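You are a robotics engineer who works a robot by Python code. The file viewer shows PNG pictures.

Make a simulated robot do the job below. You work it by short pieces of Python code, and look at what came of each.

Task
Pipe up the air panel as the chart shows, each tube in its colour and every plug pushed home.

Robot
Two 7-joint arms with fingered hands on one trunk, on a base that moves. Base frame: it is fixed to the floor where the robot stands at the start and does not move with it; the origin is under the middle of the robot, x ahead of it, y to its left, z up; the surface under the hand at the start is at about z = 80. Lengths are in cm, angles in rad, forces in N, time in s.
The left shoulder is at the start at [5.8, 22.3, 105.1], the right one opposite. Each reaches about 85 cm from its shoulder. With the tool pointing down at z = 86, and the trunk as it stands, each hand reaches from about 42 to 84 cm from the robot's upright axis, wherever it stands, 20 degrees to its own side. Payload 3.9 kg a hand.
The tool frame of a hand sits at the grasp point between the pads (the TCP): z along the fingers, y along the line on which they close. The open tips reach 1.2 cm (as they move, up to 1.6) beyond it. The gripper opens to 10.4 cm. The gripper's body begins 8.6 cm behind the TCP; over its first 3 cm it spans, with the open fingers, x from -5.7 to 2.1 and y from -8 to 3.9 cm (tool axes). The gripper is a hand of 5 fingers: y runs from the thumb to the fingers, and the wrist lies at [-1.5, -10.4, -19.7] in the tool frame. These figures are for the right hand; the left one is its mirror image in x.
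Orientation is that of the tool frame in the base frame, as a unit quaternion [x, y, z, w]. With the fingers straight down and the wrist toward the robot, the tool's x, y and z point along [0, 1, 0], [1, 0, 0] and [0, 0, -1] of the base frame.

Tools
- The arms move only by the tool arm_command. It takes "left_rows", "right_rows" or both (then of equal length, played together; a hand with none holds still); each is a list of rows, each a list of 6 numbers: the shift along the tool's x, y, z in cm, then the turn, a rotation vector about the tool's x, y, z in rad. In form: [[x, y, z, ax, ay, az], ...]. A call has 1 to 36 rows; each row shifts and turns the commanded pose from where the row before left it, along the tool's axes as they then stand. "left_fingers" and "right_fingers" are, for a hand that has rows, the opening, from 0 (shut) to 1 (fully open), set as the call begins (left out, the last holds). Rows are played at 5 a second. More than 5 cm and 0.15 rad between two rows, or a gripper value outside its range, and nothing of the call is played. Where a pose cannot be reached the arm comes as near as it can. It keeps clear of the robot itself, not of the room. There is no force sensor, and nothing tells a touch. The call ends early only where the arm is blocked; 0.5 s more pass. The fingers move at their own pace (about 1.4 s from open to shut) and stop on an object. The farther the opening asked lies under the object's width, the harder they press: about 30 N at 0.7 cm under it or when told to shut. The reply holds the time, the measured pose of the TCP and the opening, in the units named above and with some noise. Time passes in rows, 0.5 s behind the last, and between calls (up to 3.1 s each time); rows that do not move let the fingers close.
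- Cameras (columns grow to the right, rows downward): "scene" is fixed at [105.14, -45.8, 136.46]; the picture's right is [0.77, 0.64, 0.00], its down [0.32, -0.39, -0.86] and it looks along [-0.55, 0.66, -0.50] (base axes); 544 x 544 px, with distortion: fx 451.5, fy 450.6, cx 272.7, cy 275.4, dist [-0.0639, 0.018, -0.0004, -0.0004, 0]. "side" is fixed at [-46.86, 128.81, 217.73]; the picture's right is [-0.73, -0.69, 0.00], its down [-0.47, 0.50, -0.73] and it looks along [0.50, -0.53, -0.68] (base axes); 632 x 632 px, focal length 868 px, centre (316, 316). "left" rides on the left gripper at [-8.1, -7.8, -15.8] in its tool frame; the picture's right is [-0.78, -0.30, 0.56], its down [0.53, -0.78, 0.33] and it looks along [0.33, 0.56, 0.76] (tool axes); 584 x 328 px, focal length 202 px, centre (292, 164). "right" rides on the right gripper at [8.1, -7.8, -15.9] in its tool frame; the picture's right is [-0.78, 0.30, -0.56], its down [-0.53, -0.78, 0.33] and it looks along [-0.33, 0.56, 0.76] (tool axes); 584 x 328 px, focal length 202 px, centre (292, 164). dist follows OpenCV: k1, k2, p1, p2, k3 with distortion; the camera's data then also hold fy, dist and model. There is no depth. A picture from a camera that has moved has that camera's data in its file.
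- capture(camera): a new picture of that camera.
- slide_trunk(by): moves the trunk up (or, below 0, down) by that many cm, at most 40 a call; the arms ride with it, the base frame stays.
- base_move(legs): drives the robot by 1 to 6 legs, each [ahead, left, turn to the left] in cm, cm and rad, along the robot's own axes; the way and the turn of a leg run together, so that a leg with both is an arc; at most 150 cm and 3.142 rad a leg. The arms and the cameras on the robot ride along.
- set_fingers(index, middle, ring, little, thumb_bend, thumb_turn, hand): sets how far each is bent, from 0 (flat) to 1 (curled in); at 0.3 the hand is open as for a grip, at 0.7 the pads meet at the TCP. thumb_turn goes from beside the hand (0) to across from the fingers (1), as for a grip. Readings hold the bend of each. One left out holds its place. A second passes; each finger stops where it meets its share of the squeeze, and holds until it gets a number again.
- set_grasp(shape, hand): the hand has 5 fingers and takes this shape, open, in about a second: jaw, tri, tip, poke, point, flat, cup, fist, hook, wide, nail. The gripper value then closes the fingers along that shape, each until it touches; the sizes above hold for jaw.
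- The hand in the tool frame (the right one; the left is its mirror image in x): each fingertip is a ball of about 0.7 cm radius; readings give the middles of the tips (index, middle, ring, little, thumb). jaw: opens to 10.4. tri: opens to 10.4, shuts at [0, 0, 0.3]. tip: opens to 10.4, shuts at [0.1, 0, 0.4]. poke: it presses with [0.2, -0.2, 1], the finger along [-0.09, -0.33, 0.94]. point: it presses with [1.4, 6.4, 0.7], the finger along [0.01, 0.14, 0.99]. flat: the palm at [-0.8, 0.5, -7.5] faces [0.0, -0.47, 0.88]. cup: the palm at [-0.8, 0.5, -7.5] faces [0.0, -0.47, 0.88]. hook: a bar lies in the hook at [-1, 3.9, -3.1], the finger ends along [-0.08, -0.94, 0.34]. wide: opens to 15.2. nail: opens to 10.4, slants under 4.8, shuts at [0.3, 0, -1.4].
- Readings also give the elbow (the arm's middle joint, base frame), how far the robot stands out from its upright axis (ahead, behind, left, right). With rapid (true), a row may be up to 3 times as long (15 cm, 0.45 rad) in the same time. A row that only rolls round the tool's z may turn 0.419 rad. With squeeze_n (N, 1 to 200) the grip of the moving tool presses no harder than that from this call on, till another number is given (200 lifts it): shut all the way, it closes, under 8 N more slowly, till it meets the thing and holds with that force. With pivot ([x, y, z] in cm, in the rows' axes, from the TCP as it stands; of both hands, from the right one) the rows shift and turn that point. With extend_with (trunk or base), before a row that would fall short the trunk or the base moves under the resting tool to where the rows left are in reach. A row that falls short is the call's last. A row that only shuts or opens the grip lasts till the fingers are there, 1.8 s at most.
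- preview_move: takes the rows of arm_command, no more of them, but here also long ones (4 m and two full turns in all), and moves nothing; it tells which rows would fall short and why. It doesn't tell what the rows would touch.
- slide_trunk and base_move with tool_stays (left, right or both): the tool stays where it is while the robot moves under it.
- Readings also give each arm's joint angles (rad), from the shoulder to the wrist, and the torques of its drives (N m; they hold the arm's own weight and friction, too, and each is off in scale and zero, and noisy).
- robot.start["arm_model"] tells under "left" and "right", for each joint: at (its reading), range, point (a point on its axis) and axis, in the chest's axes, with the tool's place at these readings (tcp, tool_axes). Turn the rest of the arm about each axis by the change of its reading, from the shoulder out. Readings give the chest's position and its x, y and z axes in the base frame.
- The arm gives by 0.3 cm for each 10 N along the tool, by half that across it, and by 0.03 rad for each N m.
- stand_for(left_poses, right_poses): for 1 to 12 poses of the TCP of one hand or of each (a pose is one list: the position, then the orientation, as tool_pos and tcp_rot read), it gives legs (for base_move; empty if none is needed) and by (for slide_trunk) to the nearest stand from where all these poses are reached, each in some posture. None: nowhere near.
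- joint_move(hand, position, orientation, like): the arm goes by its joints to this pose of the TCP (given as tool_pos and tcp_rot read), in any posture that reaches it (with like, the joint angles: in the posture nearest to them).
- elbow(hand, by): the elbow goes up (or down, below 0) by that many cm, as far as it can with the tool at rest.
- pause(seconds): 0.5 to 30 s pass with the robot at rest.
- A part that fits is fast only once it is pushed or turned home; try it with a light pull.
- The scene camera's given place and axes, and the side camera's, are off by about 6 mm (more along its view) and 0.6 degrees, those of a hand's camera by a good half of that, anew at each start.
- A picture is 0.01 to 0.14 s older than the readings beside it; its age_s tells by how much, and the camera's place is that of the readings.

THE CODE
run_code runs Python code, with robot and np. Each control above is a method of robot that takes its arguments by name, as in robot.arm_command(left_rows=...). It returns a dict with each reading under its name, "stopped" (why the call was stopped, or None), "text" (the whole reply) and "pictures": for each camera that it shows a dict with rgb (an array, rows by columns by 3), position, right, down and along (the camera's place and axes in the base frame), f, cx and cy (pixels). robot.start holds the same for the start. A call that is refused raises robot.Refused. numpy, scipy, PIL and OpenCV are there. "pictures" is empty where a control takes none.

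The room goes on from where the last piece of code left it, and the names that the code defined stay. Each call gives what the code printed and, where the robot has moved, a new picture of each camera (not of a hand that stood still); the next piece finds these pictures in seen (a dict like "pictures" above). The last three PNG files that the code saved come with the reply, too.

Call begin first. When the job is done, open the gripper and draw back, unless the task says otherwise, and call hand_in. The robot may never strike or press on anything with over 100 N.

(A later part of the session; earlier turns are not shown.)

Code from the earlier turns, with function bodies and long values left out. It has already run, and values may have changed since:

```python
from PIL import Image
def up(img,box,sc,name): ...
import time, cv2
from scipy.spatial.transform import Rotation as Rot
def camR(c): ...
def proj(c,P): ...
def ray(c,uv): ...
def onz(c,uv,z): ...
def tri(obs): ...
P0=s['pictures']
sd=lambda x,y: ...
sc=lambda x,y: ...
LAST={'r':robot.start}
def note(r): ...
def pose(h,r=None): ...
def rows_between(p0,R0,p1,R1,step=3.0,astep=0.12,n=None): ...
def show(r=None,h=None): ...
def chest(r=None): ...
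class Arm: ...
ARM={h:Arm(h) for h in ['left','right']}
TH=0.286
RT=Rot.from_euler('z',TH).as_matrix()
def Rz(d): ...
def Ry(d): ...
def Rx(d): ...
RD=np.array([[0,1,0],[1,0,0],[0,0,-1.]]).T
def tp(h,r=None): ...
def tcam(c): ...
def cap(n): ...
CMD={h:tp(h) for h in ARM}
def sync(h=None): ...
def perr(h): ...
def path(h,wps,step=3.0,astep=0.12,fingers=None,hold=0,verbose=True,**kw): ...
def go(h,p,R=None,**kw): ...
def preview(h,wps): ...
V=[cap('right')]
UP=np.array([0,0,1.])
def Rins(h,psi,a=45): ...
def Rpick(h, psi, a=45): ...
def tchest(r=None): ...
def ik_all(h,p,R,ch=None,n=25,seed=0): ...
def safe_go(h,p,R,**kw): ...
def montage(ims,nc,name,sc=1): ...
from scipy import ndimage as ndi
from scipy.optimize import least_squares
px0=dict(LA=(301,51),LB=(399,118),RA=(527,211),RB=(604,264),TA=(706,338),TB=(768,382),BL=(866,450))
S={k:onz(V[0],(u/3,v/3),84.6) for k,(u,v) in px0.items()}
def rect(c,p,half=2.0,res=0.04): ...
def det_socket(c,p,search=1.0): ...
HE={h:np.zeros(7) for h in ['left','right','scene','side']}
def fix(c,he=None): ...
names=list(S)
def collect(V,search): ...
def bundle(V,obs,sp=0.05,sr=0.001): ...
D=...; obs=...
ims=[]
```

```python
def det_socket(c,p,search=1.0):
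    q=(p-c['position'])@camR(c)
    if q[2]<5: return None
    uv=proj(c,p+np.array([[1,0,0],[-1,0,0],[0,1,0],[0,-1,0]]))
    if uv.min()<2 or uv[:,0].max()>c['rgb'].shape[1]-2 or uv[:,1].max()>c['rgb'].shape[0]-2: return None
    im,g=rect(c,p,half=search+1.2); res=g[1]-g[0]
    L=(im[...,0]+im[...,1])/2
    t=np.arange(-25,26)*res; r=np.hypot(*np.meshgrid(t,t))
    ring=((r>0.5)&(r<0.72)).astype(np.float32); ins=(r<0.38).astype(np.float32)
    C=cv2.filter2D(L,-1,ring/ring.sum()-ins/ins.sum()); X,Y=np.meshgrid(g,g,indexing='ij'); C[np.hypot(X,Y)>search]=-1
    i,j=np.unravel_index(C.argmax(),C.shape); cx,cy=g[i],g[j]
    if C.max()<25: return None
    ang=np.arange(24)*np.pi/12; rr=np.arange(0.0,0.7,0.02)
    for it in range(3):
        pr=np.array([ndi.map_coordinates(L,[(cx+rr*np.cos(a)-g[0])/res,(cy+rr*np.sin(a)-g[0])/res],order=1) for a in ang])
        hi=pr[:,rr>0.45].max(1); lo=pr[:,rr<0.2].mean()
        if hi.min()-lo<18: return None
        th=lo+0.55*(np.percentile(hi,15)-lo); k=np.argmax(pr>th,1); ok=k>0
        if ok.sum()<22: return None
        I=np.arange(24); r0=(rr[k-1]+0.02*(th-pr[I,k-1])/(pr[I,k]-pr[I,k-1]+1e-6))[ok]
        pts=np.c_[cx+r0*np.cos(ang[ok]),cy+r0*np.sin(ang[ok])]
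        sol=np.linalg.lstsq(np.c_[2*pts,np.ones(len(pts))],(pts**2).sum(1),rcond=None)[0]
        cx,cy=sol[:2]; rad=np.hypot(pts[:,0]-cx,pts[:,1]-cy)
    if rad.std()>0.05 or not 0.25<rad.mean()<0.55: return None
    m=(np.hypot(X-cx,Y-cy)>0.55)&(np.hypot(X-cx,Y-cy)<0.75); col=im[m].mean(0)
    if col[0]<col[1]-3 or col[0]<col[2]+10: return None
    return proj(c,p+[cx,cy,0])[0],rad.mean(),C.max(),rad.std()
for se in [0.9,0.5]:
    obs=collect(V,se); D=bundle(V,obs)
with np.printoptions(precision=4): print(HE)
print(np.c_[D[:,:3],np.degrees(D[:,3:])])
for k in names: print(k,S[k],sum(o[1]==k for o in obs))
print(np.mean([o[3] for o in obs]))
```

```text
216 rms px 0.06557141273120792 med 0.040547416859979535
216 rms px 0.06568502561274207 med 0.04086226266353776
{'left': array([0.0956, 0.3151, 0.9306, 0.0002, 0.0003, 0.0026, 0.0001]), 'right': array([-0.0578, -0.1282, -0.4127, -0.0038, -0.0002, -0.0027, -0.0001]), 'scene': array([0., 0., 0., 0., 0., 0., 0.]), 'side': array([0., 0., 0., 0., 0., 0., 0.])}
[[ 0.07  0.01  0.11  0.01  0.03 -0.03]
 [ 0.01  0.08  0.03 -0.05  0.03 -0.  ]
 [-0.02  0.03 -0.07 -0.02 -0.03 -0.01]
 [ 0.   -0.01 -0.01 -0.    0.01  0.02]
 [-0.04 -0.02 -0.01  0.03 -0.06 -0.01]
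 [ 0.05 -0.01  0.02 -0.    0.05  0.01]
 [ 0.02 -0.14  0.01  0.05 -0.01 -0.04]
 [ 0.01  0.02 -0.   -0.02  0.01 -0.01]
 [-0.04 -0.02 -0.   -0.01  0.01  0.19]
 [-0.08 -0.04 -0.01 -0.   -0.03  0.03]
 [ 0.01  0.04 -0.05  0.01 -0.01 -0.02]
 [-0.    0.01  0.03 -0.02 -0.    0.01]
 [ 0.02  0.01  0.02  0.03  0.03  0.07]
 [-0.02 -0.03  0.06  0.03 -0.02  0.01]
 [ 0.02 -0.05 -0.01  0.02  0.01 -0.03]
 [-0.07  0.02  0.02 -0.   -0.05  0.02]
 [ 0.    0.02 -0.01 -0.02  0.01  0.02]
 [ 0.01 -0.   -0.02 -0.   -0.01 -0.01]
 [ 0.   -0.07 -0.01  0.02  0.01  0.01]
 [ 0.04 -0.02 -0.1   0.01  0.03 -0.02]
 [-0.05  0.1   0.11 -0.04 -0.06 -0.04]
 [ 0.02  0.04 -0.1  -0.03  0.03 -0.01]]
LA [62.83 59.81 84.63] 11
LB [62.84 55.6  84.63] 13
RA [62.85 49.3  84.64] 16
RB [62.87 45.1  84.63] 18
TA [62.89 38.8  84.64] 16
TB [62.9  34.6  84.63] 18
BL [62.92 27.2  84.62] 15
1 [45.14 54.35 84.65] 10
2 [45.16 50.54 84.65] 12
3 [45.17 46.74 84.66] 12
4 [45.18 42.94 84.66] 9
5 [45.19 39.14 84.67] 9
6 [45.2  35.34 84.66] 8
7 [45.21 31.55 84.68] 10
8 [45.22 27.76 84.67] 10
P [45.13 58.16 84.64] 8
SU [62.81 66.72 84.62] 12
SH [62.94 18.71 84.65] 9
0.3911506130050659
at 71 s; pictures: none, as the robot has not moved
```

```python
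for k in names: S[k][2]=84.645
S0={k:v.copy() for k,v in S.items()}
go('left',[42,72,108],RD)
FX={n:cap(n) for n in ['scene','side']}
c0={n:dict(tcam(P0[n]),name=n) for n in ['scene','side']}
man={'side':{k:sd(*p) for k,p in dict(SU=(169,686),LA=(244,592),LB=(287,537),RA=(349,457),RB=(388,407),TA=(445,333),TB=(482,286),P=(542,691),BL=(544,205),SH=(611,119),**{'1':(578,639),'2':(612,588),'3':(646,538),'4':(678,489),'5':(709,442),'6':(740,397),'7':(770,352)}).items()},
'scene':{k:sc(*p) for k,p in dict(SH=(694,270),BL=(722,229),TB=(745,194),TA=(757,175),RB=(773,148),RA=(783,131),**{'8':(531,190),'7':(548,173),'6':(564,157)}).items()}}
for n in man:
    ks=list(man[n]); uv=np.array([man[n][k] for k in ks]); PP=np.array([S[k] for k in ks])
    so=least_squares(lambda x:np.r_[((proj(fix(c0[n],np.r_[x,0]),PP)-uv)/0.4).ravel(),x/[.6,.6,1.2,.01,.01,.01]],np.zeros(6))
    HE[n]=np.r_[so.x,0]; print(n,so.x,np.abs(so.fun[:-6]).max()*.4)
def ortho(c,u0,u1,v0,v1,z,res=0.1):
    U,Vv=np.meshgrid(np.arange(u1,u0,-res),np.arange(v1,v0,-res),indexing='ij'); PP=np.c_[U.ravel(),Vv.ravel(),np.full(U.size,z)]
    uv=proj(c,PP)-0.5; uv[((PP-c['position'])@camR(c))[:,2]<1]=-10
    im=cv2.remap(c['rgb'],uv[:,0].reshape(U.shape).astype(np.float32),uv[:,1].reshape(U.shape).astype(np.float32),cv2.INTER_CUBIC)
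    g=10 if res>=0.06 else (2 if res>0.015 else 1)
    for u in range(int(np.ceil(u0/g))*g,int(u1)+1,g):
        y=int(round((u1-u)/res)); cv2.putText(im,str(u),(2,y+4),0,0.45,(255,0,255),1)
        for v in range(int(np.ceil(v0/g))*g,int(v1)+1,g):
            x=int(round((v1-v)/res)); cv2.drawMarker(im,(x,y),(255,0,255),cv2.MARKER_CROSS,5,1); cv2.putText(im,str(v),(x-8,12),0,0.45,(255,0,255),1)
    return im
Image.fromarray(ortho(fix(FX['side']),25,105,-35,95,80.8)).save('a.png')
Image.fromarray(ortho(fix(FX['scene']),25,105,-35,95,80.8)).save('b.png')
```

```text
left at [ 42.06  71.73 108.21] err [ 0.06 -0.27  0.21] [ 0.18  0.14 -0.13] w 3.25 q [ 2.17  1.35 -1.3   1.85  1.54 -1.66  0.5 ]
side [-0.07 -0.13  0.16  0.   -0.01  0.  ] 0.34137406648329716
scene [-0.23 -0.21  0.18 -0.01  0.    0.01] 0.6426560509951855
at 74 s; pictures: scene, left, side, a.png, b.png
```

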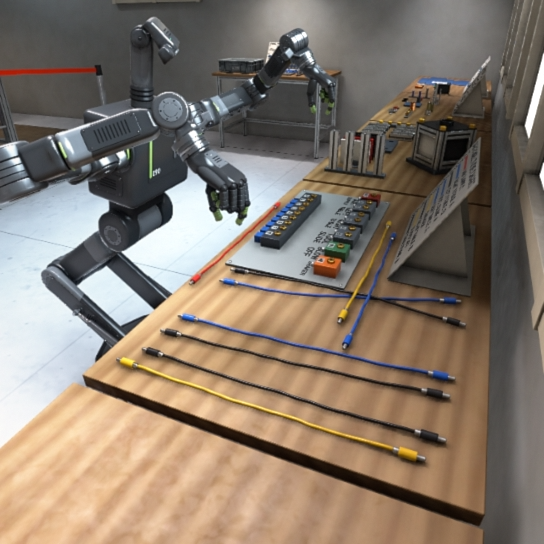

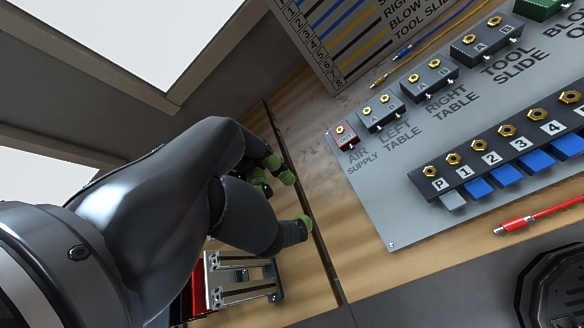

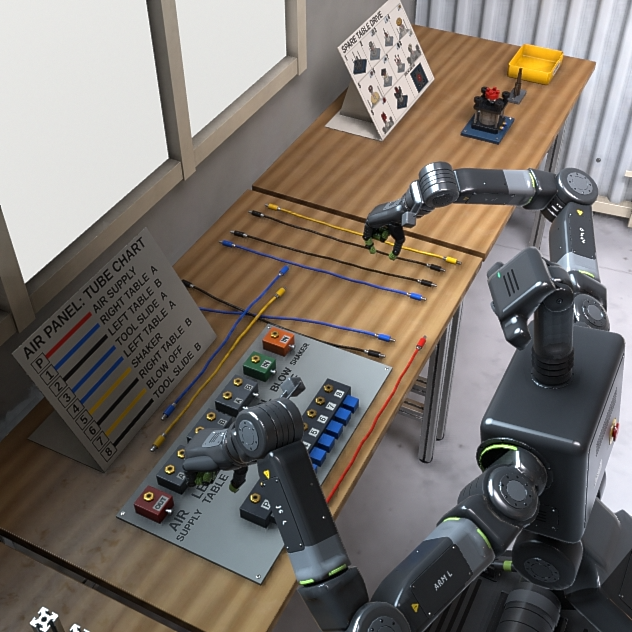

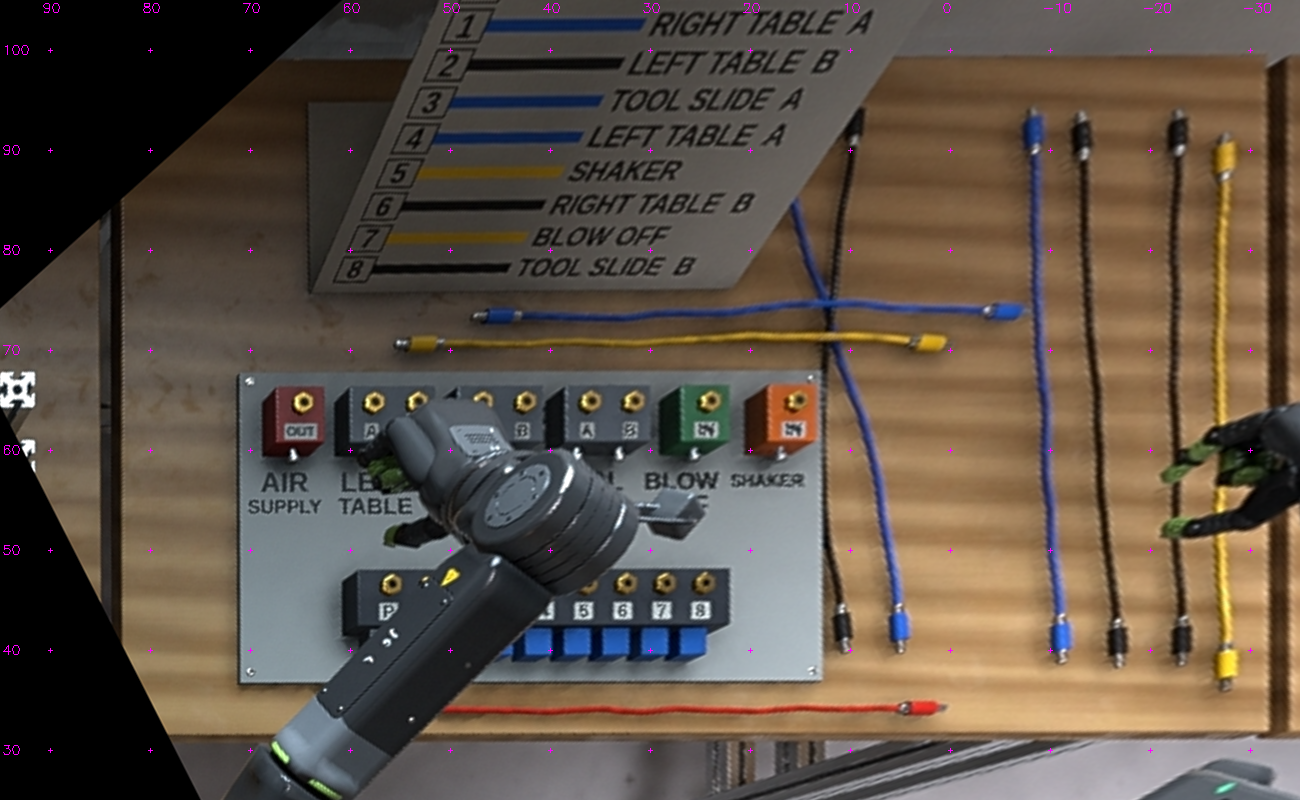

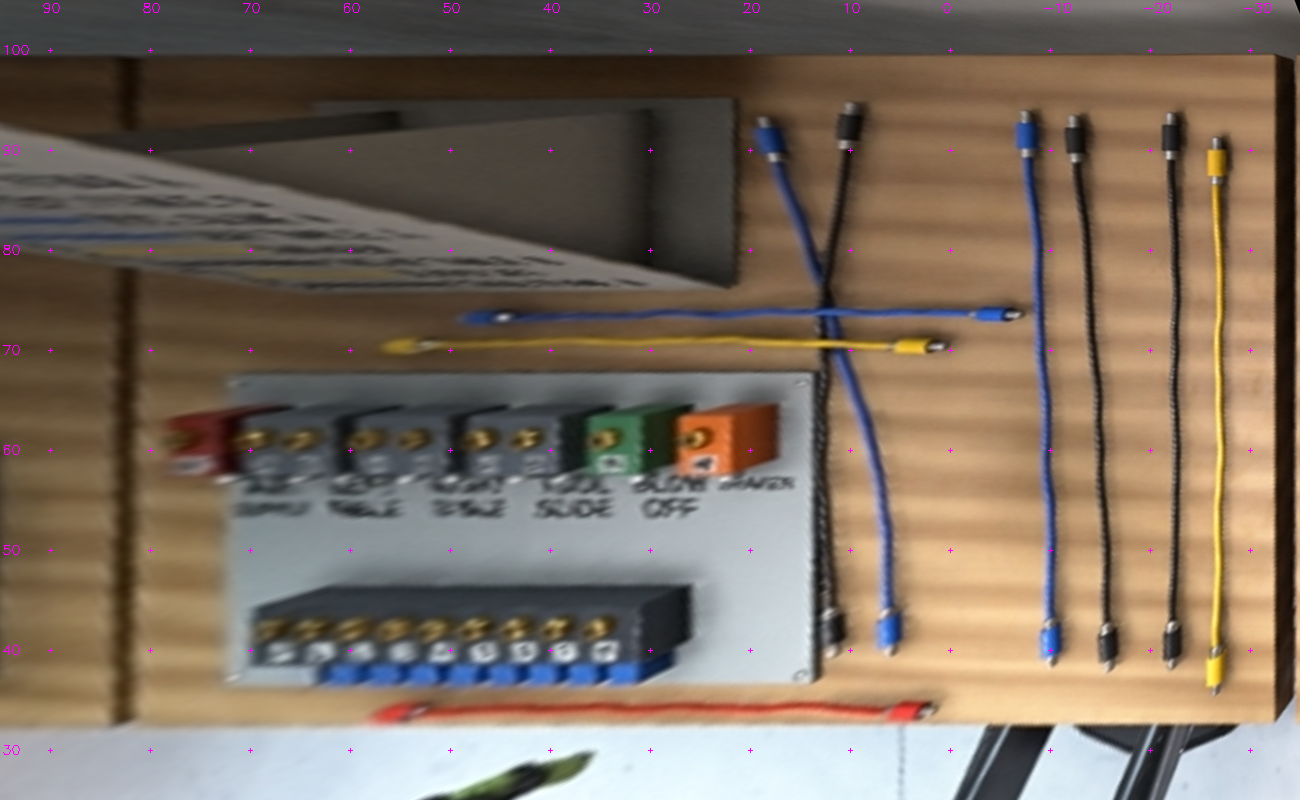

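```python
def tbase(r=None):
    x,y,th=(r or LAST['r'])['robot x, y, heading']; p=RT.T@np.array([x,y,0]); return np.array([p[0],p[1],th-TH])
CH=[]
def logchest():
    b=tbase(); cp,cR=tchest(); Rb=Rz(np.degrees(b[2])); p=Rb.T@(cp-[b[0],b[1],0]); R=Rb.T@cR
    CH.append((p[2],p[0],np.arctan2(R[0,2],R[2,2]))); print(CH[-1],LAST['r']['trunk travel left (down, up)'])
logchest()
for by in [7,7,7]:
    note(robot.slide_trunk(by=by)); logchest()
sync(); show(); print(CMD)
```

```text
(np.float64(105.75), np.float64(1.7020176260251765), np.float64(0.16604337176156375)) [-17.5, 21.6]
(np.float64(109.14), np.float64(0.4006607935103701), np.float64(0.12209981888984171)) [-20.8, 18.4]
(np.float64(109.14), np.float64(0.4006607935103701), np.float64(0.12209981888984171)) [-20.8, 18.4]
(np.float64(109.57), np.float64(0.2883654768773316), np.float64(0.11624441327965321)) [-21.3, 17.9]
left [19.2, 80.54, 117.58] [0.6, 0.8, 0.012, 0.001] w 3.25 q [1.953, 1.192, -0.923, 1.717, 1.454, -1.866, 0.454] el [-9.9, 84.86, 113.94]
right [43.6, 12.85, 109.16] [0.6, 0.8, 0.013, 0.001] w 3.04 q [1.979, 1.168, -1.274, 1.888, -1.716, 1.56, -2.435] el [20.18, -14.45, 113.72]
t 79.2 base [-11.61, 29.83, 0.286] chest [-11.38, 30.07, 109.57]
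{'left': (array([ 41.14,  71.85, 117.58]), array([[ 0.  ,  1.  ,  0.02],
       [ 1.  , -0.  ,  0.01],
       [ 0.01,  0.02, -1.  ]])), 'right': (array([ 45.45,   0.03, 109.16]), array([[ 0.  ,  1.  ,  0.02],
       [ 1.  , -0.  ,  0.01],
       [ 0.01,  0.02, -1.  ]]))}
at 79 s; pictures: scene, right, left, side
```

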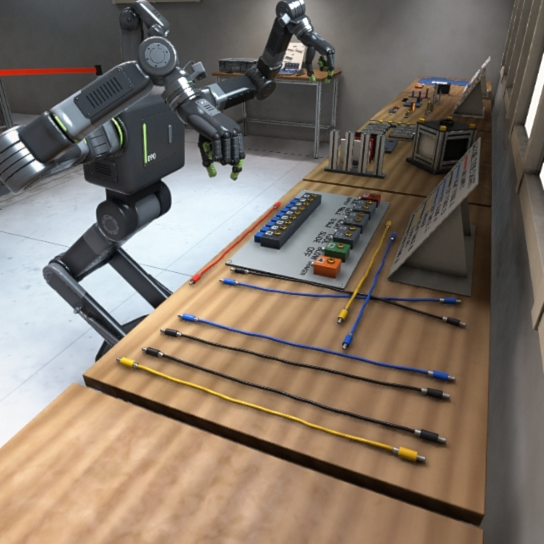

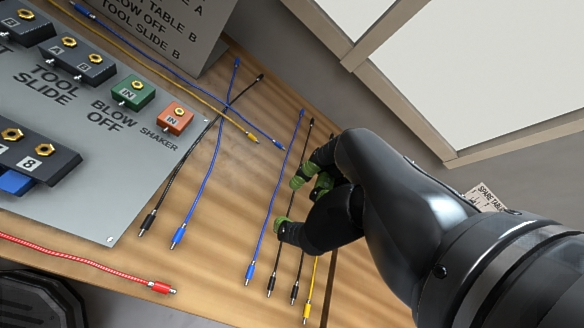

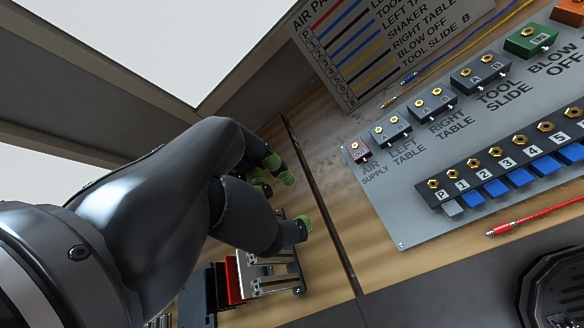

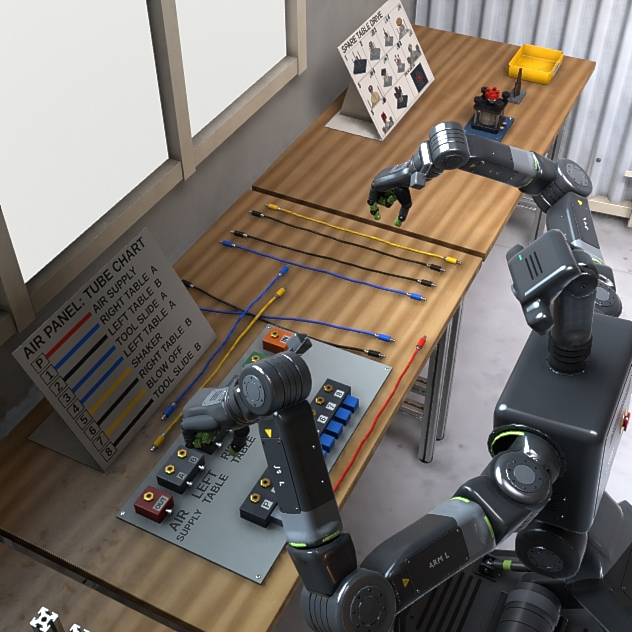

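```python
print(LAST['r']['text'])
r=note(robot.pause(seconds=1)); logchest(); show()
```

```text
t: 79.2
left_tool_pos: [19.2, 80.54, 117.58]
left_tcp_rot: [0.6, 0.8, 0.012, 0.001]
left_width: 3.25
left_shape: tip
left_bend: [0.58, 0.93, 0.95, 0.96, 0.58, 1.0]
left_fingertips: [[-0.06, 2.37, 0.45], [0.91, -0.4, -4.77], [2.54, -0.7, -5.49], [3.65, -0.77, -6.16], [0.05, -2.38, 0.35]]
left_joint angles: [1.953, 1.192, -0.923, 1.717, 1.454, -1.866, 0.454]
left_joint torques: [9.52, -2.68, 5.16, -0.85, -0.32, 0.66, -0.05]
left_elbow: [-9.9, 84.86, 113.94]
right_tool_pos: [43.6, 12.85, 109.16]
right_tcp_rot: [0.6, 0.8, 0.013, 0.001]
right_width: 3.04
right_shape: tip
right_bend: [0.57, 0.93, 0.95, 0.96, 0.58, 1.0]
right_fingertips: [[-0.07, 2.14, 0.4], [-0.94, -0.44, -4.63], [-2.47, -0.72, -5.53], [-3.73, -0.83, -6.12], [-0.11, -2.43, 0.34]]
right_joint angles: [1.979, 1.168, -1.274, 1.888, -1.716, 1.56, -2.435]
right_joint torques: [10.87, -3.03, 6.47, -1.53, -0.42, -0.59, 0.01]
right_elbow: [20.18, -14.45, 113.72]
right hand out of reach, approached as far as the arm can: row 1
trunk travel left (down, up): [-21.3, 17.9]
robot x, y, heading: [-11.61, 29.83, 0.286]
stands out: [53.2, 41.0, 59.4, 58.8]
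chest position: [-11.38, 30.07, 109.57]
chest axes: [[0.9538, 0.2773, -0.116], [-0.2792, 0.9602, -0.0002], [0.1113, 0.0326, 0.9933]]
(np.float64(109.57), np.float64(0.2883654768773316), np.float64(0.11624441327965321)) [-21.3, 17.9]
left [19.2, 80.55, 117.58] [0.6, 0.8, 0.012, 0.001] w 3.25 q [1.953, 1.192, -0.923, 1.717, 1.454, -1.866, 0.454] el [-9.9, 84.86, 113.94]
right [43.6, 12.84, 109.16] [0.6, 0.8, 0.013, 0.001] w 3.04 q [1.977, 1.168, -1.274, 1.888, -1.716, 1.56, -2.435] el [20.18, -14.45, 113.72]
t 80.2 base [-11.61, 29.83, 0.286] chest [-11.38, 30.07, 109.57]
at 80 s; pictures: scene, side
```

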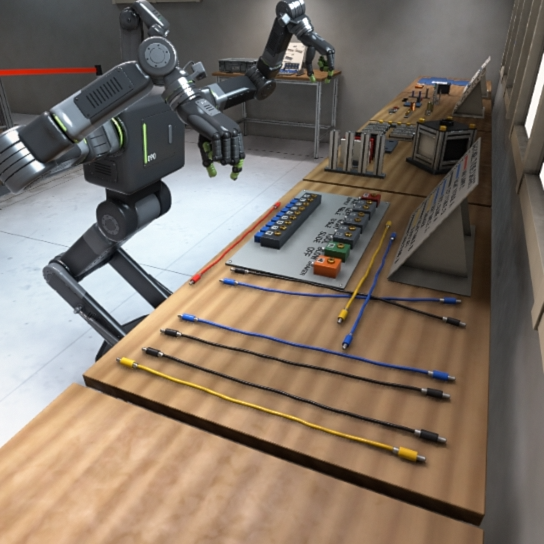

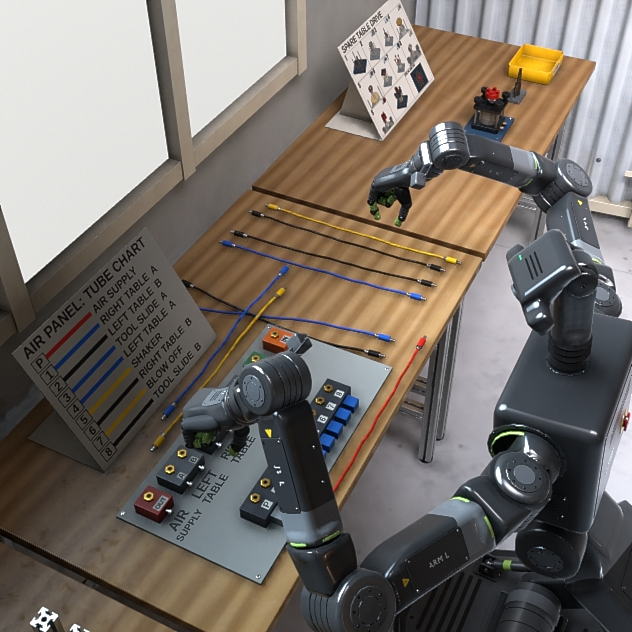

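```python
KNOWN=set(robot.start.keys())
def note(r):
    LAST['r']=r
    if r.get('stopped'): print('STOPPED:',r['stopped'])
    for k in r:
        if k not in KNOWN and 'allow a turn' not in k: print('NOTE:',k,r[k])
    return r
def chest_at(b,z=107.):
    Rb=Rz(b[2]); x=1.7-0.37*(min(z,118.5)-105.75); pit=0.166-0.013*(min(z,118.5)-105.75)
    return np.array([b[0],b[1],0])+Rb@np.array([x,0.,z]),Rb@Ry(np.degrees(pit))
def ik_opt(h,p,R,q0,ch,it=40,ns=0.15):
    A=ARM[h]; cp,cR=ch; p=cR.T@(np.array(p,float)-cp); R=cR.T@R; q=np.array(q0,float); lo,hi=A.rng.T
    for k in range(it):
        pp,RR,pts,axs=A.fk(q,True); E=R@RR.T
        ang=np.arccos(np.clip((np.trace(E)-1)/2,-1,1)); w=np.array([E[2,1]-E[1,2],E[0,2]-E[2,0],E[1,0]-E[0,1]]); w=w/(np.linalg.norm(w)+1e-12)*ang
        e=np.r_[(p-pp)/20,w]; J=np.vstack([np.cross(axs,pp-pts).T/20,axs.T])
        Ji=J.T@np.linalg.inv(J@J.T+2e-3*np.eye(6)); dq=Ji@e
        if k<it-4:
            g=np.exp(-(q-lo)/0.25)-np.exp(-(hi-q)/0.25)
            ez=(cR@pts[3]+cp)[2]; dz=np.r_[[(cR@np.cross(axs[i],pts[3]-pts[i]))[2] for i in range(3)],np.zeros(4)]
            g=g+dz/20*np.exp(-np.clip(ez-92,-5,50)/4)
            n=np.linalg.svd(J)[2][-1]; dq+=n*np.clip(3*(n@g),-ns,ns)*(1 if k<it/2 else 0.4)
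        m=np.abs(dq).max()
        if m>0.4:dq*=0.4/m
        q=np.clip(q+dq,lo,hi)
    el=cR@pts[3]+cp
    return q,(np.minimum(q-lo,hi-q).min() if np.linalg.norm(e)<0.01 else -np.linalg.norm(e)),el
QN={'left':np.array([1.5,0.8,-1.2,1.7,1.3,-1.3,1.0]),'right':np.array([1.5,0.8,-1.2,1.7,-1.8,1.3,-2.0])}
def seeds(h):
    sg=1 if h=='left' else -1; out=[]
    for q5,q6 in [(1.4,-1.2),(-1.7,1.2)]:
        for q7 in [-2,0,2]: out.append(np.array([1.5,0.7,-1.3,1.7,q5,q6,q7]))
    return out
def best(h,p,R,ch):
    o=[ik_opt(h,p,R,q,ch,it=30) for q in seeds(h)]
    return sorted(o,key=lambda x:-x[1])
t0=time.time()
for name,h,p,R in [('Lpick+V','left',[34,53.5,81],Rpick('left',90)),('Lpick-U','left',[41,0,81],Rpick('left',180)),('Lins f0','left',[45,45,86],Rins('left',0)),('Lins f-45','left',[45,45,86],Rins('left',-45))]:
    print(name)
    for du in [-2,-12,-22]:
        print(du,[ (dv,round(float(best(h,p,R,chest_at([du,p[1]+dv,0]))[0][1]),2)) for dv in [-60,-45,-30,-15,0,15]])
print(time.time()-t0)
```

```text
Lpick+V
-2 [(-60, 0.38), (-45, 0.06), (-30, 0.01), (-15, 0.25), (0, 0.06), (15, -0.59)]
-12 [(-60, 0.65), (-45, 0.37), (-30, 0.29), (-15, 0.3), (0, 0.17), (15, -0.62)]
-22 [(-60, 1.01), (-45, 0.66), (-30, 0.41), (-15, 0.38), (0, 0.21), (15, -0.64)]
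Lpick-U
-2 [(-60, 0.16), (-45, 0.07), (-30, 0.07), (-15, 0.04), (0, -0.27), (15, -0.52)]
-12 [(-60, -0.18), (-45, 0.05), (-30, -0.09), (-15, -0.24), (0, -0.38), (15, -0.84)]
-22 [(-60, -0.54), (-45, -0.39), (-30, -0.32), (-15, -0.4), (0, -0.6), (15, -0.95)]
Lins f0
-2 [(-60, 0.45), (-45, 0.26), (-30, 0.16), (-15, 0.29), (0, 0.19), (15, -0.39)]
-12 [(-60, 0.62), (-45, 0.4), (-30, 0.37), (-15, 0.32), (0, 0.25), (15, -0.5)]
-22 [(-60, 0.71), (-45, 0.48), (-30, 0.46), (-15, 0.43), (0, 0.22), (15, -1.41)]
Lins f-45
-2 [(-60, 0.73), (-45, 0.47), (-30, 0.14), (-15, 0.07), (0, 0.28), (15, 0.22)]
-12 [(-60, 0.94), (-45, 0.76), (-30, 0.48), (-15, 0.42), (0, 0.38), (15, 0.35)]
-22 [(-60, 0.65), (-45, 1.02), (-30, 0.88), (-15, 0.64), (0, 0.53), (15, 0.27)]
10.097017288208008
at 80 s; pictures: none, as the robot has not moved
```

```python
t0=time.time()
for name,h,p,R in [('Lpick-U','left',[41,0,81],Rpick('left',180))]:
    for z in [107,120]:
      for hd in [-40,0,40,80]:
        print(name,z,hd,[ (dv,round(float(best(h,p,R,chest_at([-2,p[1]+dv,np.radians(hd)],z))[0][1]),2)) for dv in [-70,-55,-40,-25,-10,5]])
print(time.time()-t0)
print(best('left',[41,0,81],Rpick('left',180),chest_at([-2,-55,0]))[:3])
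```

```text
Lpick-U 107 -40 [(-70, -0.03), (-55, 0.11), (-40, 0.06), (-25, 0.07), (-10, 0.01), (5, -0.66)]
Lpick-U 107 0 [(-70, -0.05), (-55, 0.11), (-40, 0.06), (-25, 0.07), (-10, 0.0), (5, -0.63)]
Lpick-U 107 40 [(-70, -0.05), (-55, 0.11), (-40, 0.06), (-25, 0.07), (-10, 0.0), (5, -0.6)]
Lpick-U 107 80 [(-70, -0.05), (-55, 0.11), (-40, 0.07), (-25, 0.06), (-10, -0.01), (5, -0.65)]
Lpick-U 120 -40 [(-70, -0.27), (-55, -0.04), (-40, 0.17), (-25, 0.09), (-10, -0.1), (5, -0.43)]
Lpick-U 120 0 [(-70, -0.3), (-55, -0.05), (-40, 0.17), (-25, 0.09), (-10, -0.08), (5, -0.46)]
Lpick-U 120 40 [(-70, -0.29), (-55, -0.07), (-40, 0.16), (-25, 0.08), (-10, -0.07), (5, -0.48)]
Lpick-U 120 80 [(-70, -0.32), (-55, -0.07), (-40, 0.16), (-25, 0.07), (-10, -0.08), (5, -0.51)]
6.532350540161133
[(array([ 1.84,  0.84, -2.23,  1.05, -1.8 ,  1.9 , -1.71]), np.float64(0.1097633094721735), array([ 26.14,  -9.64, 108.17])), (array([ 1.84,  0.84, -2.23,  1.05, -1.8 ,  1.9 , -1.71]), np.float64(0.10976330784809551), array([ 26.14,  -9.64, 108.17])), (array([ 1.84,  0.84, -2.23,  1.05, -1.8 ,  1.9 , -1.71]), np.float64(0.10976330769836329), array([ 26.14,  -9.64, 108.17]))]
at 80 s; pictures: none, as the robot has not moved
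```

```python
for name,h,p,R in [('Lpick-U','left',[41,0,81],Rpick('left',180))]:
    for z in [107,118]:
      for hd in [-70,-40,30]:
        print(name,z,hd,[ (dv,round(float(best(h,p,R,chest_at([-2,p[1]+dv,hd],z))[0][1]),2)) for dv in [-70,-55,-40,-25,-10,5,20]])
```

```text
Lpick-U 107 -70 [(-70, -0.18), (-55, 0.16), (-40, 0.51), (-25, 0.33), (-10, 0.42), (5, 0.08), (20, 0.16)]
Lpick-U 107 -40 [(-70, 0.68), (-55, 0.55), (-40, 0.47), (-25, -0.14), (-10, 0.07), (5, 0.14), (20, -0.04)]
Lpick-U 107 30 [(-70, -0.41), (-55, -0.18), (-40, -0.04), (-25, -0.46), (-10, -1.37), (5, -2.12), (20, -2.5)]
Lpick-U 118 -70 [(-70, -0.2), (-55, 0.13), (-40, 0.77), (-25, 0.7), (-10, 0.49), (5, 0.3), (20, 0.22)]
Lpick-U 118 -40 [(-70, -0.01), (-55, 0.57), (-40, 0.25), (-25, 0.16), (-10, 0.21), (5, 0.16), (20, -0.16)]
Lpick-U 118 30 [(-70, -0.64), (-55, -0.41), (-40, -0.31), (-25, -0.51), (-10, -0.93), (5, -1.44), (20, -2.06)]
at 80 s; pictures: none, as the robot has not moved
```

```python
def base_to(U,Vv,hd=0,turn_first=True,**kw):
    b=tbase(); dth=np.radians(hd)-b[2]; legs=[]
    th=np.radians(hd) if turn_first else b[2]
    d=Rz(np.degrees(th)).T@np.array([U-b[0],Vv-b[1],0])
    T=[[0,0,float(dth)]] if abs(dth)>0.01 else []; M=[[float(d[0]),float(d[1]),0]] if np.linalg.norm(d)>0.3 else []
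    legs=T+M if turn_first else M+T
    if not legs: return
    r=note(robot.base_move(legs=legs,**kw)); sync(); b=tbase(); print('base',b[:2],round(np.degrees(b[2]),1))
def jmove(h,p,R,like=None):
    a=dict(hand=h,position=[float(x) for x in RT@np.array(p,float)],orientation=[float(x) for x in Rot.from_matrix(RT@R).as_quat()])
    if like is not None: a['like']=[float(x) for x in like]
    r=note(robot.joint_move(**a)); CMD[h]=(np.array(p,float),R); print(h,'at',tp(h)[0],'err',*perr(h),'q',np.round(r[h+'_joint angles'],2))
def track(h,wps,ch=None,q=None):
    ch=ch or tchest(); q=np.array(LAST['r'][h+'_joint angles']) if q is None else q; p0,R0=CMD[h]
    for p,R in wps:
        p=np.array(p,float); rv=Rot.from_matrix(R0.T@R).as_rotvec(); n=max(1,int(max(np.linalg.norm(p-p0)/8,np.linalg.norm(rv)/0.3))); mm=9
        for i in range(1,n+1):
            q,m,el=ik_opt(h,p0+(p-p0)*i/n,R0@Rot.from_rotvec(rv*i/n).as_matrix(),q,ch,it=12); mm=min(mm,m)
        print('  ',p,'margin',round(float(m),2),'min',round(float(mm),2),q,'elbow',el); p0,R0=p,R
base_to(-14,18)
W=[([36,52,100],Rins('left',-90,0)),([34.2,53,95],Rpick('left',90,70)),([34.2,53.5,85],Rpick('left',90)),([34.2,53.5,81],Rpick('left',90)),([40,56,92],Rins('left',-90,0)),([45,58,92],Rins('left',-70)),([45,58,86],Rins('left',-70))]
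track('left',W); print(preview('left',W)['text'])
```

```text
base [-13.97  18.07] -0.2
   [ 36.  52. 100.] margin 0.59 min 0.48 [ 1.87  1.25 -1.45  1.93  1.32 -1.33  0.7 ] elbow [  2.03  70.84 111.74]
   [34.2 53.  95. ] margin 0.41 min 0.41 [ 1.87  1.2  -1.62  2.1   0.99 -1.47  0.8 ] elbow [  3.61  70.18 111.69]
   [34.2 53.5 85. ] margin 0.33 min 0.33 [ 1.7   0.97 -1.91  2.1   0.51 -1.67  0.97] elbow [ 10.27  66.25 108.88]
   [34.2 53.5 81. ] margin 0.36 min 0.36 [ 1.57  0.95 -1.89  2.05  0.42 -1.65  1.01] elbow [ 10.57  65.86 106.36]
   [40. 56. 92.] margin 0.75 min 0.52 [ 1.65  1.25 -1.45  1.77  1.24 -1.1   0.59] elbow [  2.45  70.78 109.08]
   [45. 58. 92.] margin 1.02 min 0.89 [ 1.34  1.31 -1.27  1.49  1.84 -0.6   0.6 ] elbow [ -0.06  71.55 106.41]
   [45. 58. 86.] margin 0.94 min 0.94 [ 1.2   1.28 -1.27  1.44  1.92 -0.48  0.47] elbow [  0.41  71.18 104.59]
every row is in reach
left fingertips at the last pose, as now bent (base frame): [[28.9, 69.5, 85.6], [24.2, 71.3, 88.6], [23.0, 72.5, 88.0], [22.2, 73.5, 87.7], [25.1, 66.8, 85.7]]
at 82 s; pictures: scene, right, left, side
```

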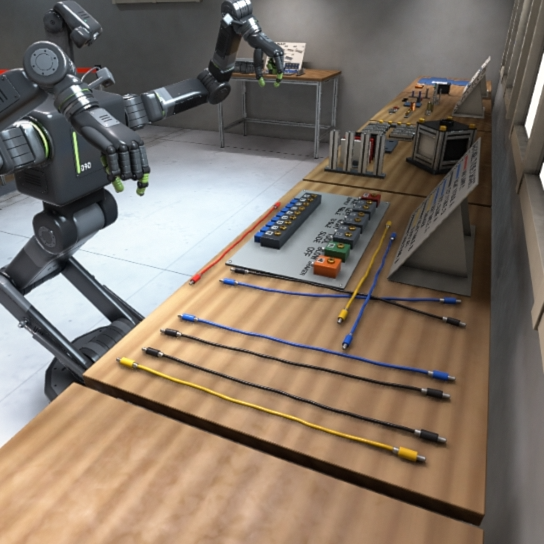

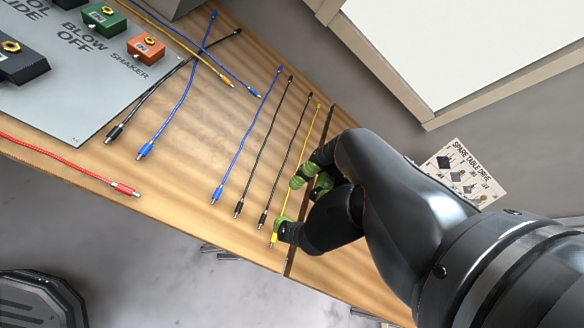

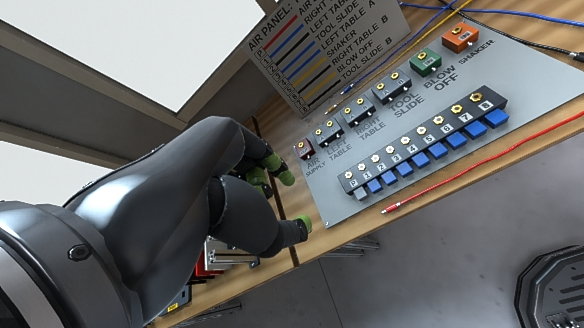

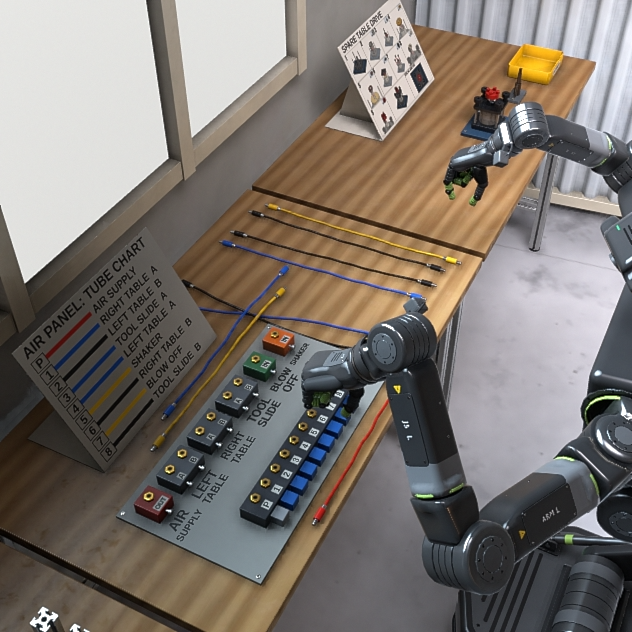

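```python
FILLED=set()
def locate(c,search=0.9,verbose=True,sp=0.25,sr=0.002,use=None):
    cf=fix(c); d=np.zeros(6); n=0; rms=0
    for se in [search,0.35]:
        cc=fix(c,HE[c['name']]+np.r_[d,0]); ob=[(k,det_socket(cc,S[k],se)) for k in (use or names) if k not in FILLED]; ob=[(k,o) for k,o in ob if o]
        n=len(ob)
        if n==0: break
        PP=np.array([S[k] for k,o in ob]); uv=np.array([o[0] for k,o in ob])
        so=least_squares(lambda x:np.r_[((proj(fix(c,HE[c['name']]+np.r_[x,0]),PP)-uv)/0.12).ravel(),x/np.r_[[sp]*3,[sr]*3]],d,loss='soft_l1',x_scale='jac'); d=so.x
        rms=np.sqrt(np.mean(so.fun[:-6]**2))*0.12
    cc=fix(c,HE[c['name']]+np.r_[d,0])
    if 'tool' in c:
        Rc=camR(cc)@camR(cf).T; p,R=c['tool']; cc['tool_true']=(cc['position']+Rc@(p-cf['position']),Rc@R)
        cc['off']=cc['tool_true'][0]-p
        if verbose: print(c['name'],'locate n',n,'rms',round(rms,2),'true-read at tcp',cc['off'],'rot',np.degrees(Rot.from_matrix(Rc).as_rotvec()))
    return cc
def vcrop(c,p,half=4.,N=400,upv=UP):
    # virtual camera looking straight at p
    d=np.array(p,float)-c['position']; L=np.linalg.norm(d); d/=L
    r=np.cross(d,upv); 
    if np.linalg.norm(r)<0.2: r=np.cross(d,[1,0,0])
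    r/=np.linalg.norm(r); dn=np.cross(d,r)
    v=dict(position=c['position'],right=r,down=dn,along=d,f=N/2/half*L,cx=N/2,cy=N/2,name=c['name'])
    g=(np.arange(N)+0.5-N/2)/(N/2)*half; X,Y=np.meshgrid(g,g)
    uv=proj(c,np.array(p)+X.reshape(-1,1)*r+Y.reshape(-1,1)*dn)-0.5
    v['rgb']=cv2.remap(c['rgb'],uv[:,0].reshape(N,N).astype(np.float32),uv[:,1].reshape(N,N).astype(np.float32),cv2.INTER_CUBIC)
    v['pxcm']=np.linalg.norm(proj(c,np.array(p)+r*0.1)-proj(c,p))*10
    return v
PV=[]
for p,R in [([40,60,93],RD),([37,60,89],Rpick('left',90,70)),([34.2,56,86],Rpick('left',90,50))]:
    go('left',p,R,hold=1); PV.append(locate(cap('left')))
montage([vcrop(c,[34.2,53.5,81])['rgb'] for c in PV],3,'a.png')
```

```text
left at [40.07 60.05 92.89] err [ 0.07  0.05 -0.11] [-0.07  0.09  0.13] w 3.25 q [ 1.43  1.27 -1.14  1.7   1.26 -1.17  0.44]
left locate n 8 rms 0.03 true-read at tcp [ 0.01 -0.05  0.03] rot [-0.07 -0.01 -0.11]
left at [37.21 59.93 88.68] err [ 0.21 -0.07 -0.32] [-0.22  0.24  0.24] w 3.25 q [ 1.37  1.27 -1.23  1.93  0.85 -1.31  0.6 ]
left locate n 7 rms 0.05 true-read at tcp [-0.03  0.11  0.03] rot [ 0.09 -0.1  -0.05]
left at [34.38 56.03 85.77] err [ 0.18  0.03 -0.23] [-0.08  0.28  0.24] w 3.25 q [ 1.32  1.1  -1.4   2.1   0.46 -1.65  0.74]
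left locate n 4 rms 0.03 true-read at tcp [-0.07  0.14  0.05] rot [ 0.03 -0.    0.  ]
at 87 s; pictures: scene, left, side, a.png
```

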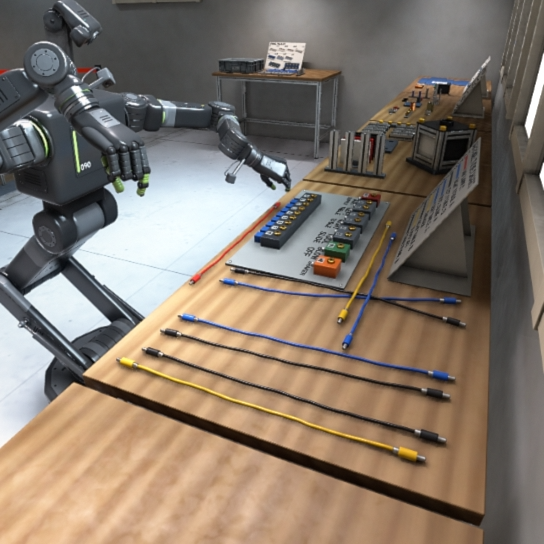

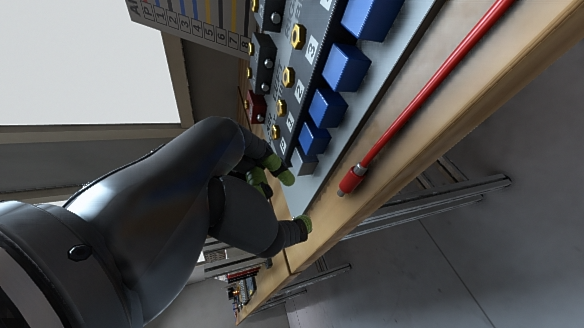

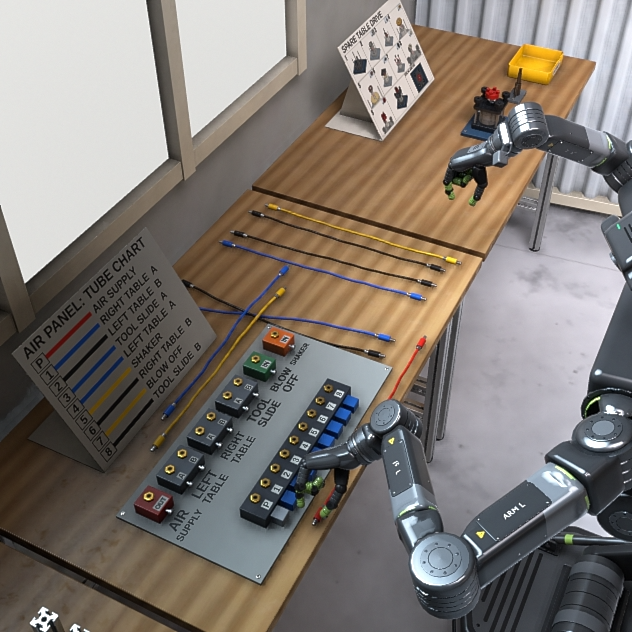

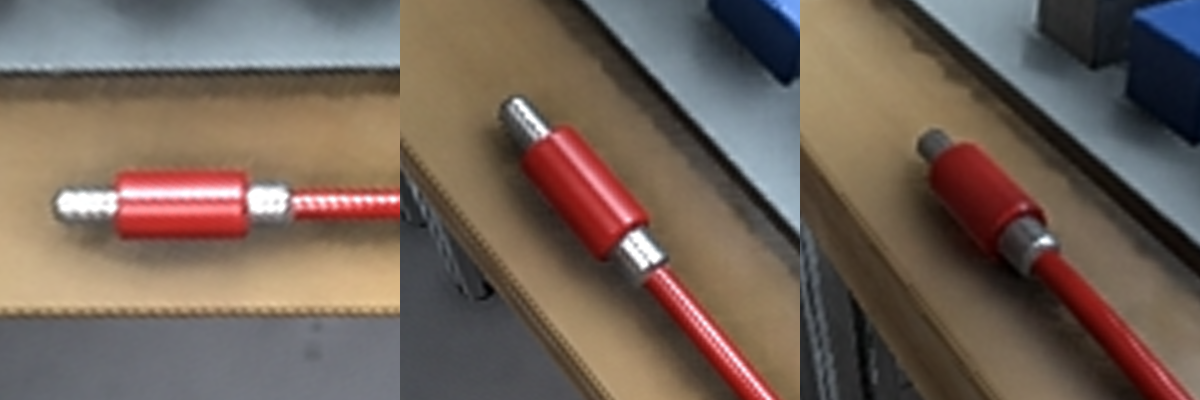

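```python
from scipy.optimize import minimize
PD=dict(rs=0.7,hl=1.3,rt=0.36,lt=1.3,rf=0.4,lf=0.9)
def unit(v): v=np.array(v,float); return v/np.linalg.norm(v)
def plug_edges(c,m,d,PD=PD):
    rs,hl,rt,lt,rf,lf=[PD[k] for k in ['rs','hl','rt','lt','rf','lf']]
    v=unit(c['position']-m); a=unit(np.cross(d,v)); b=np.cross(a,d)  # b: toward the camera, across the axis
    P=[];N=[];L=[]
    for r,s0,s1,n,lab in [(rs,-hl+.15,hl-.15,12,0),(rt,hl+.1,hl+lt-.3,6,1),(rf,-hl-lf+.1,-hl-.1,4,2)]:
        s_=np.linspace(s0,s1,n)[:,None]
        for sg in (1,-1): P.append(m+s_*d+sg*r*a); N.append(np.tile(sg*a,(n,1))); L+=[lab]*n
    fr=np.sign(v@d) or 1; t=np.linspace(0.3,np.pi-0.3,9)[:,None]
    for e in (1,-1):
        sg=-1 if e==fr else 1; rad=np.cos(t)*a+sg*np.sin(t)*b
        P.append(m+e*hl*d+(rs-0.02)*rad); dp=unit(d-(d@v)*v)
        N.append(np.cos(t)*a*abs(v@d)+np.sin(t)*e*dp); L+=[3]*9
    t=np.linspace(0.5,np.pi-0.5,5)[:,None]; dp=unit(d-(d@v)*v); rad=np.cos(t)*a+np.sin(t)*dp
    P.append(m+(hl+lt-rt)*d+rt*rad); N.append(rad); L+=[4]*5
    P=np.vstack(P);N=np.vstack(N);L=np.array(L); N/=np.linalg.norm(N,axis=1)[:,None]
    # hide stem/ferrule points behind the sleeve, and sleeve arcs where stem/ferrule cross them
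    ts=np.linspace(0.1,4,14); Q=P[:,None]+ts[None,:,None]*v-m; ax=Q@d; rr=np.linalg.norm(Q-ax[...,None]*d,axis=2)
    hid=((np.abs(ax)<hl)&(rr<rs)).any(1)&(L!=0)&(L!=3)
    ts=np.linspace(-3,3,31); Q=P[:,None]+ts[None,:,None]*v-m; ax=Q@d; rr=np.linalg.norm(Q-ax[...,None]*d,axis=2)
    hid|=((np.abs(ax)>hl)&(np.abs(ax)<hl+2)&(rr<rf+0.03)).any(1)&(L==3)
    return P,N,L,~hid
def colscore(im,col):
    im=im.astype(np.float32); R,G,B=im[...,0],im[...,1],im[...,2]; s_=R+G+B+30
    if col=='red': return np.clip((R-1.9*G)/s_*4+0.5,0,1)
    if col=='blue': return np.clip((B-R)/s_*4-0.35,0,1)
    if col=='yellow': return np.clip((np.minimum(R*0.85,G)-2.0*B)/s_*5+0.2,0,1)*np.clip((R-G)/s_*20+0.5,0,1)
    return np.clip(1.4-(R+G+B)/3/55,0,1)
def finger_mask(c,P,hand_state,m):
    # True where a fingertip of the holding hand is in front of or touching the outline
    if hand_state is None: return np.zeros(len(P),bool)
    (p,R),tips=hand_state; out=np.zeros(len(P),bool); dirs=P-c['position']; Ln=np.linalg.norm(dirs,axis=1); dirs/=Ln[:,None]
    for t,back in [(tips[0],np.array([0,0.4,-0.92])),(tips[4],np.array([0,-0.5,-0.87]))]:
        for s_ in [0,0.7,1.4,2.1,2.8]:
            q=p+R@(t+back*s_)-c['position']; al=dirs@q; dist=np.linalg.norm(q-al[:,None]*dirs,axis=1)
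            out|=(dist<0.8+0.06*s_)&(al<Ln+0.3)
    return out
def fit_plug(cams,m0,d0,col,z=None,hand_state=None,prior=None,free_dims=False,wide=(0.3,0.15,0.07),verbose=True):
    m0=np.array(m0,float); d0=unit(d0); e1=unit(np.cross(d0,[0,0,1.]) if abs(d0[2])<0.9 else np.cross(d0,[1.,0,0])); e2=np.cross(d0,e1)
    vs=[vcrop(c,m0,4.,200) for c in cams]
    def unpack(x):
        m=m0+x[:3]; d=unit(d0+e1*x[3]/2+e2*x[4]/2)
        if z is not None: m[2]=z; d[2]=0; d=unit(d)
        pd=dict(PD)
        if free_dims:
            for k,dx in zip(['rs','hl','rt','lt','rf'],x[5:]): pd[k]+=dx
        return m,d,pd
    x=np.zeros(10 if free_dims else 5)
    for sg in wide:
        F=[]
        for v in vs:
            im=v['rgb'].astype(np.float32); s_=sg*25*0.7
            F.append(cv2.GaussianBlur(np.dstack([np.sqrt(np.clip(im,0,255)/255),colscore(im,col)]).astype(np.float32),(0,0),s_))
        m,d,pd=unpack(x); vis=[]
        for v in vs:
            P,N,L,ok=plug_edges(v,m,d,pd); vis.append(ok&~finger_mask(v,P,hand_state,m))
        def cost(x,detail=False):
            m,d,pd=unpack(x); tot=0; det=[]
            for v,f,ok in zip(vs,F,vis):
                P,N,L,_=plug_edges(v,m,d,pd); P,N,L=P[ok],N[ok],L[ok]
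                if len(P)==0: det.append(0); continue
                uv=(proj(v,np.vstack([P-N*max(sg,0.06),P+N*max(sg,0.06)]))-0.5).astype(np.float32)
                val=np.stack([ndi.map_coordinates(f[...,k],[uv[:,1],uv[:,0]],order=1,mode='nearest') for k in range(4)],1); df=val[:len(P)]-val[len(P):]
                g=np.linalg.norm(df[:,:3],axis=1); slv=(L==0)|(L==3)
                sco=np.tanh(g*4)*(0.5 if sg>0.2 else 1)+np.where(slv,np.tanh(2*df[:,3]),0)*(1 if sg>0.1 else 0.5)
                w=min(1,v['pxcm']/10); tot+=sco.sum()*w; det.append(round(float(sco.mean()),2))
            pen=0.5*(x**2).sum()+(prior(m,d) if prior else 0)
            return det if detail else -tot+pen
        sim=np.vstack([x,x+np.eye(len(x))*sg]); x=minimize(cost,x,method='Nelder-Mead',options=dict(initial_simplex=sim,xatol=0.004,fatol=0.01,maxfev=900)).x
    m,d,pd=unpack(x)
    if verbose: print('plug m',m,'d',d.round(3).tolist(),'score',cost(x,True),{k:round(float(v),2) for k,v in pd.items()} if free_dims else '')
    return m,d
def overlay(cams,m,d,name='a.png',half=3.5,N=440,marks=(),hand_state=None,at=None):
    ims=[];raw=[]
    for c in cams:
        v=vcrop(c,m if at is None else at,half,N); im=v['rgb'].copy()
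        g=np.clip(110/max(im.mean(),1),1,2.2); im=(255*(im/255.)**(1/g**0.7)).astype(np.uint8); raw.append(im.copy())
        P,Nn,L,ok=plug_edges(v,m,d); fm=finger_mask(v,P,hand_state,m)
        for p,o,f in zip(proj(v,P),ok,fm):
            if o: cv2.circle(im,(int(p[0]),int(p[1])),2 if not f else 1,(0,255,255) if not f else (255,255,255),-1)
        for q in marks:
            p=proj(v,q)[0]; cv2.drawMarker(im,(int(p[0]),int(p[1])),(255,0,255),cv2.MARKER_CROSS,9,1)
        ims.append(im)
    montage(raw+ims,len(ims),name)
t0=time.time()
m,d=fit_plug(PV,[34.15,53.9,81],[0,1,0],'red',free_dims=True); print(time.time()-t0)
m,d=fit_plug(PV,m,d,'red'); overlay(PV,m,d)
```

```text
plug m [34.09 53.87 80.77] d [0.046, 0.997, -0.054] score [0.92, 0.88, 0.71] {'rs': 0.69, 'hl': 1.26, 'rt': 0.21, 'lt': 1.32, 'rf': 0.0, 'lf': 0.9}
4.221399784088135
plug m [34.11 53.9  80.7 ] d [-0.021, 0.999, 0.026] score [0.8, 0.83, 0.79]
at 87 s; pictures: a.png
```

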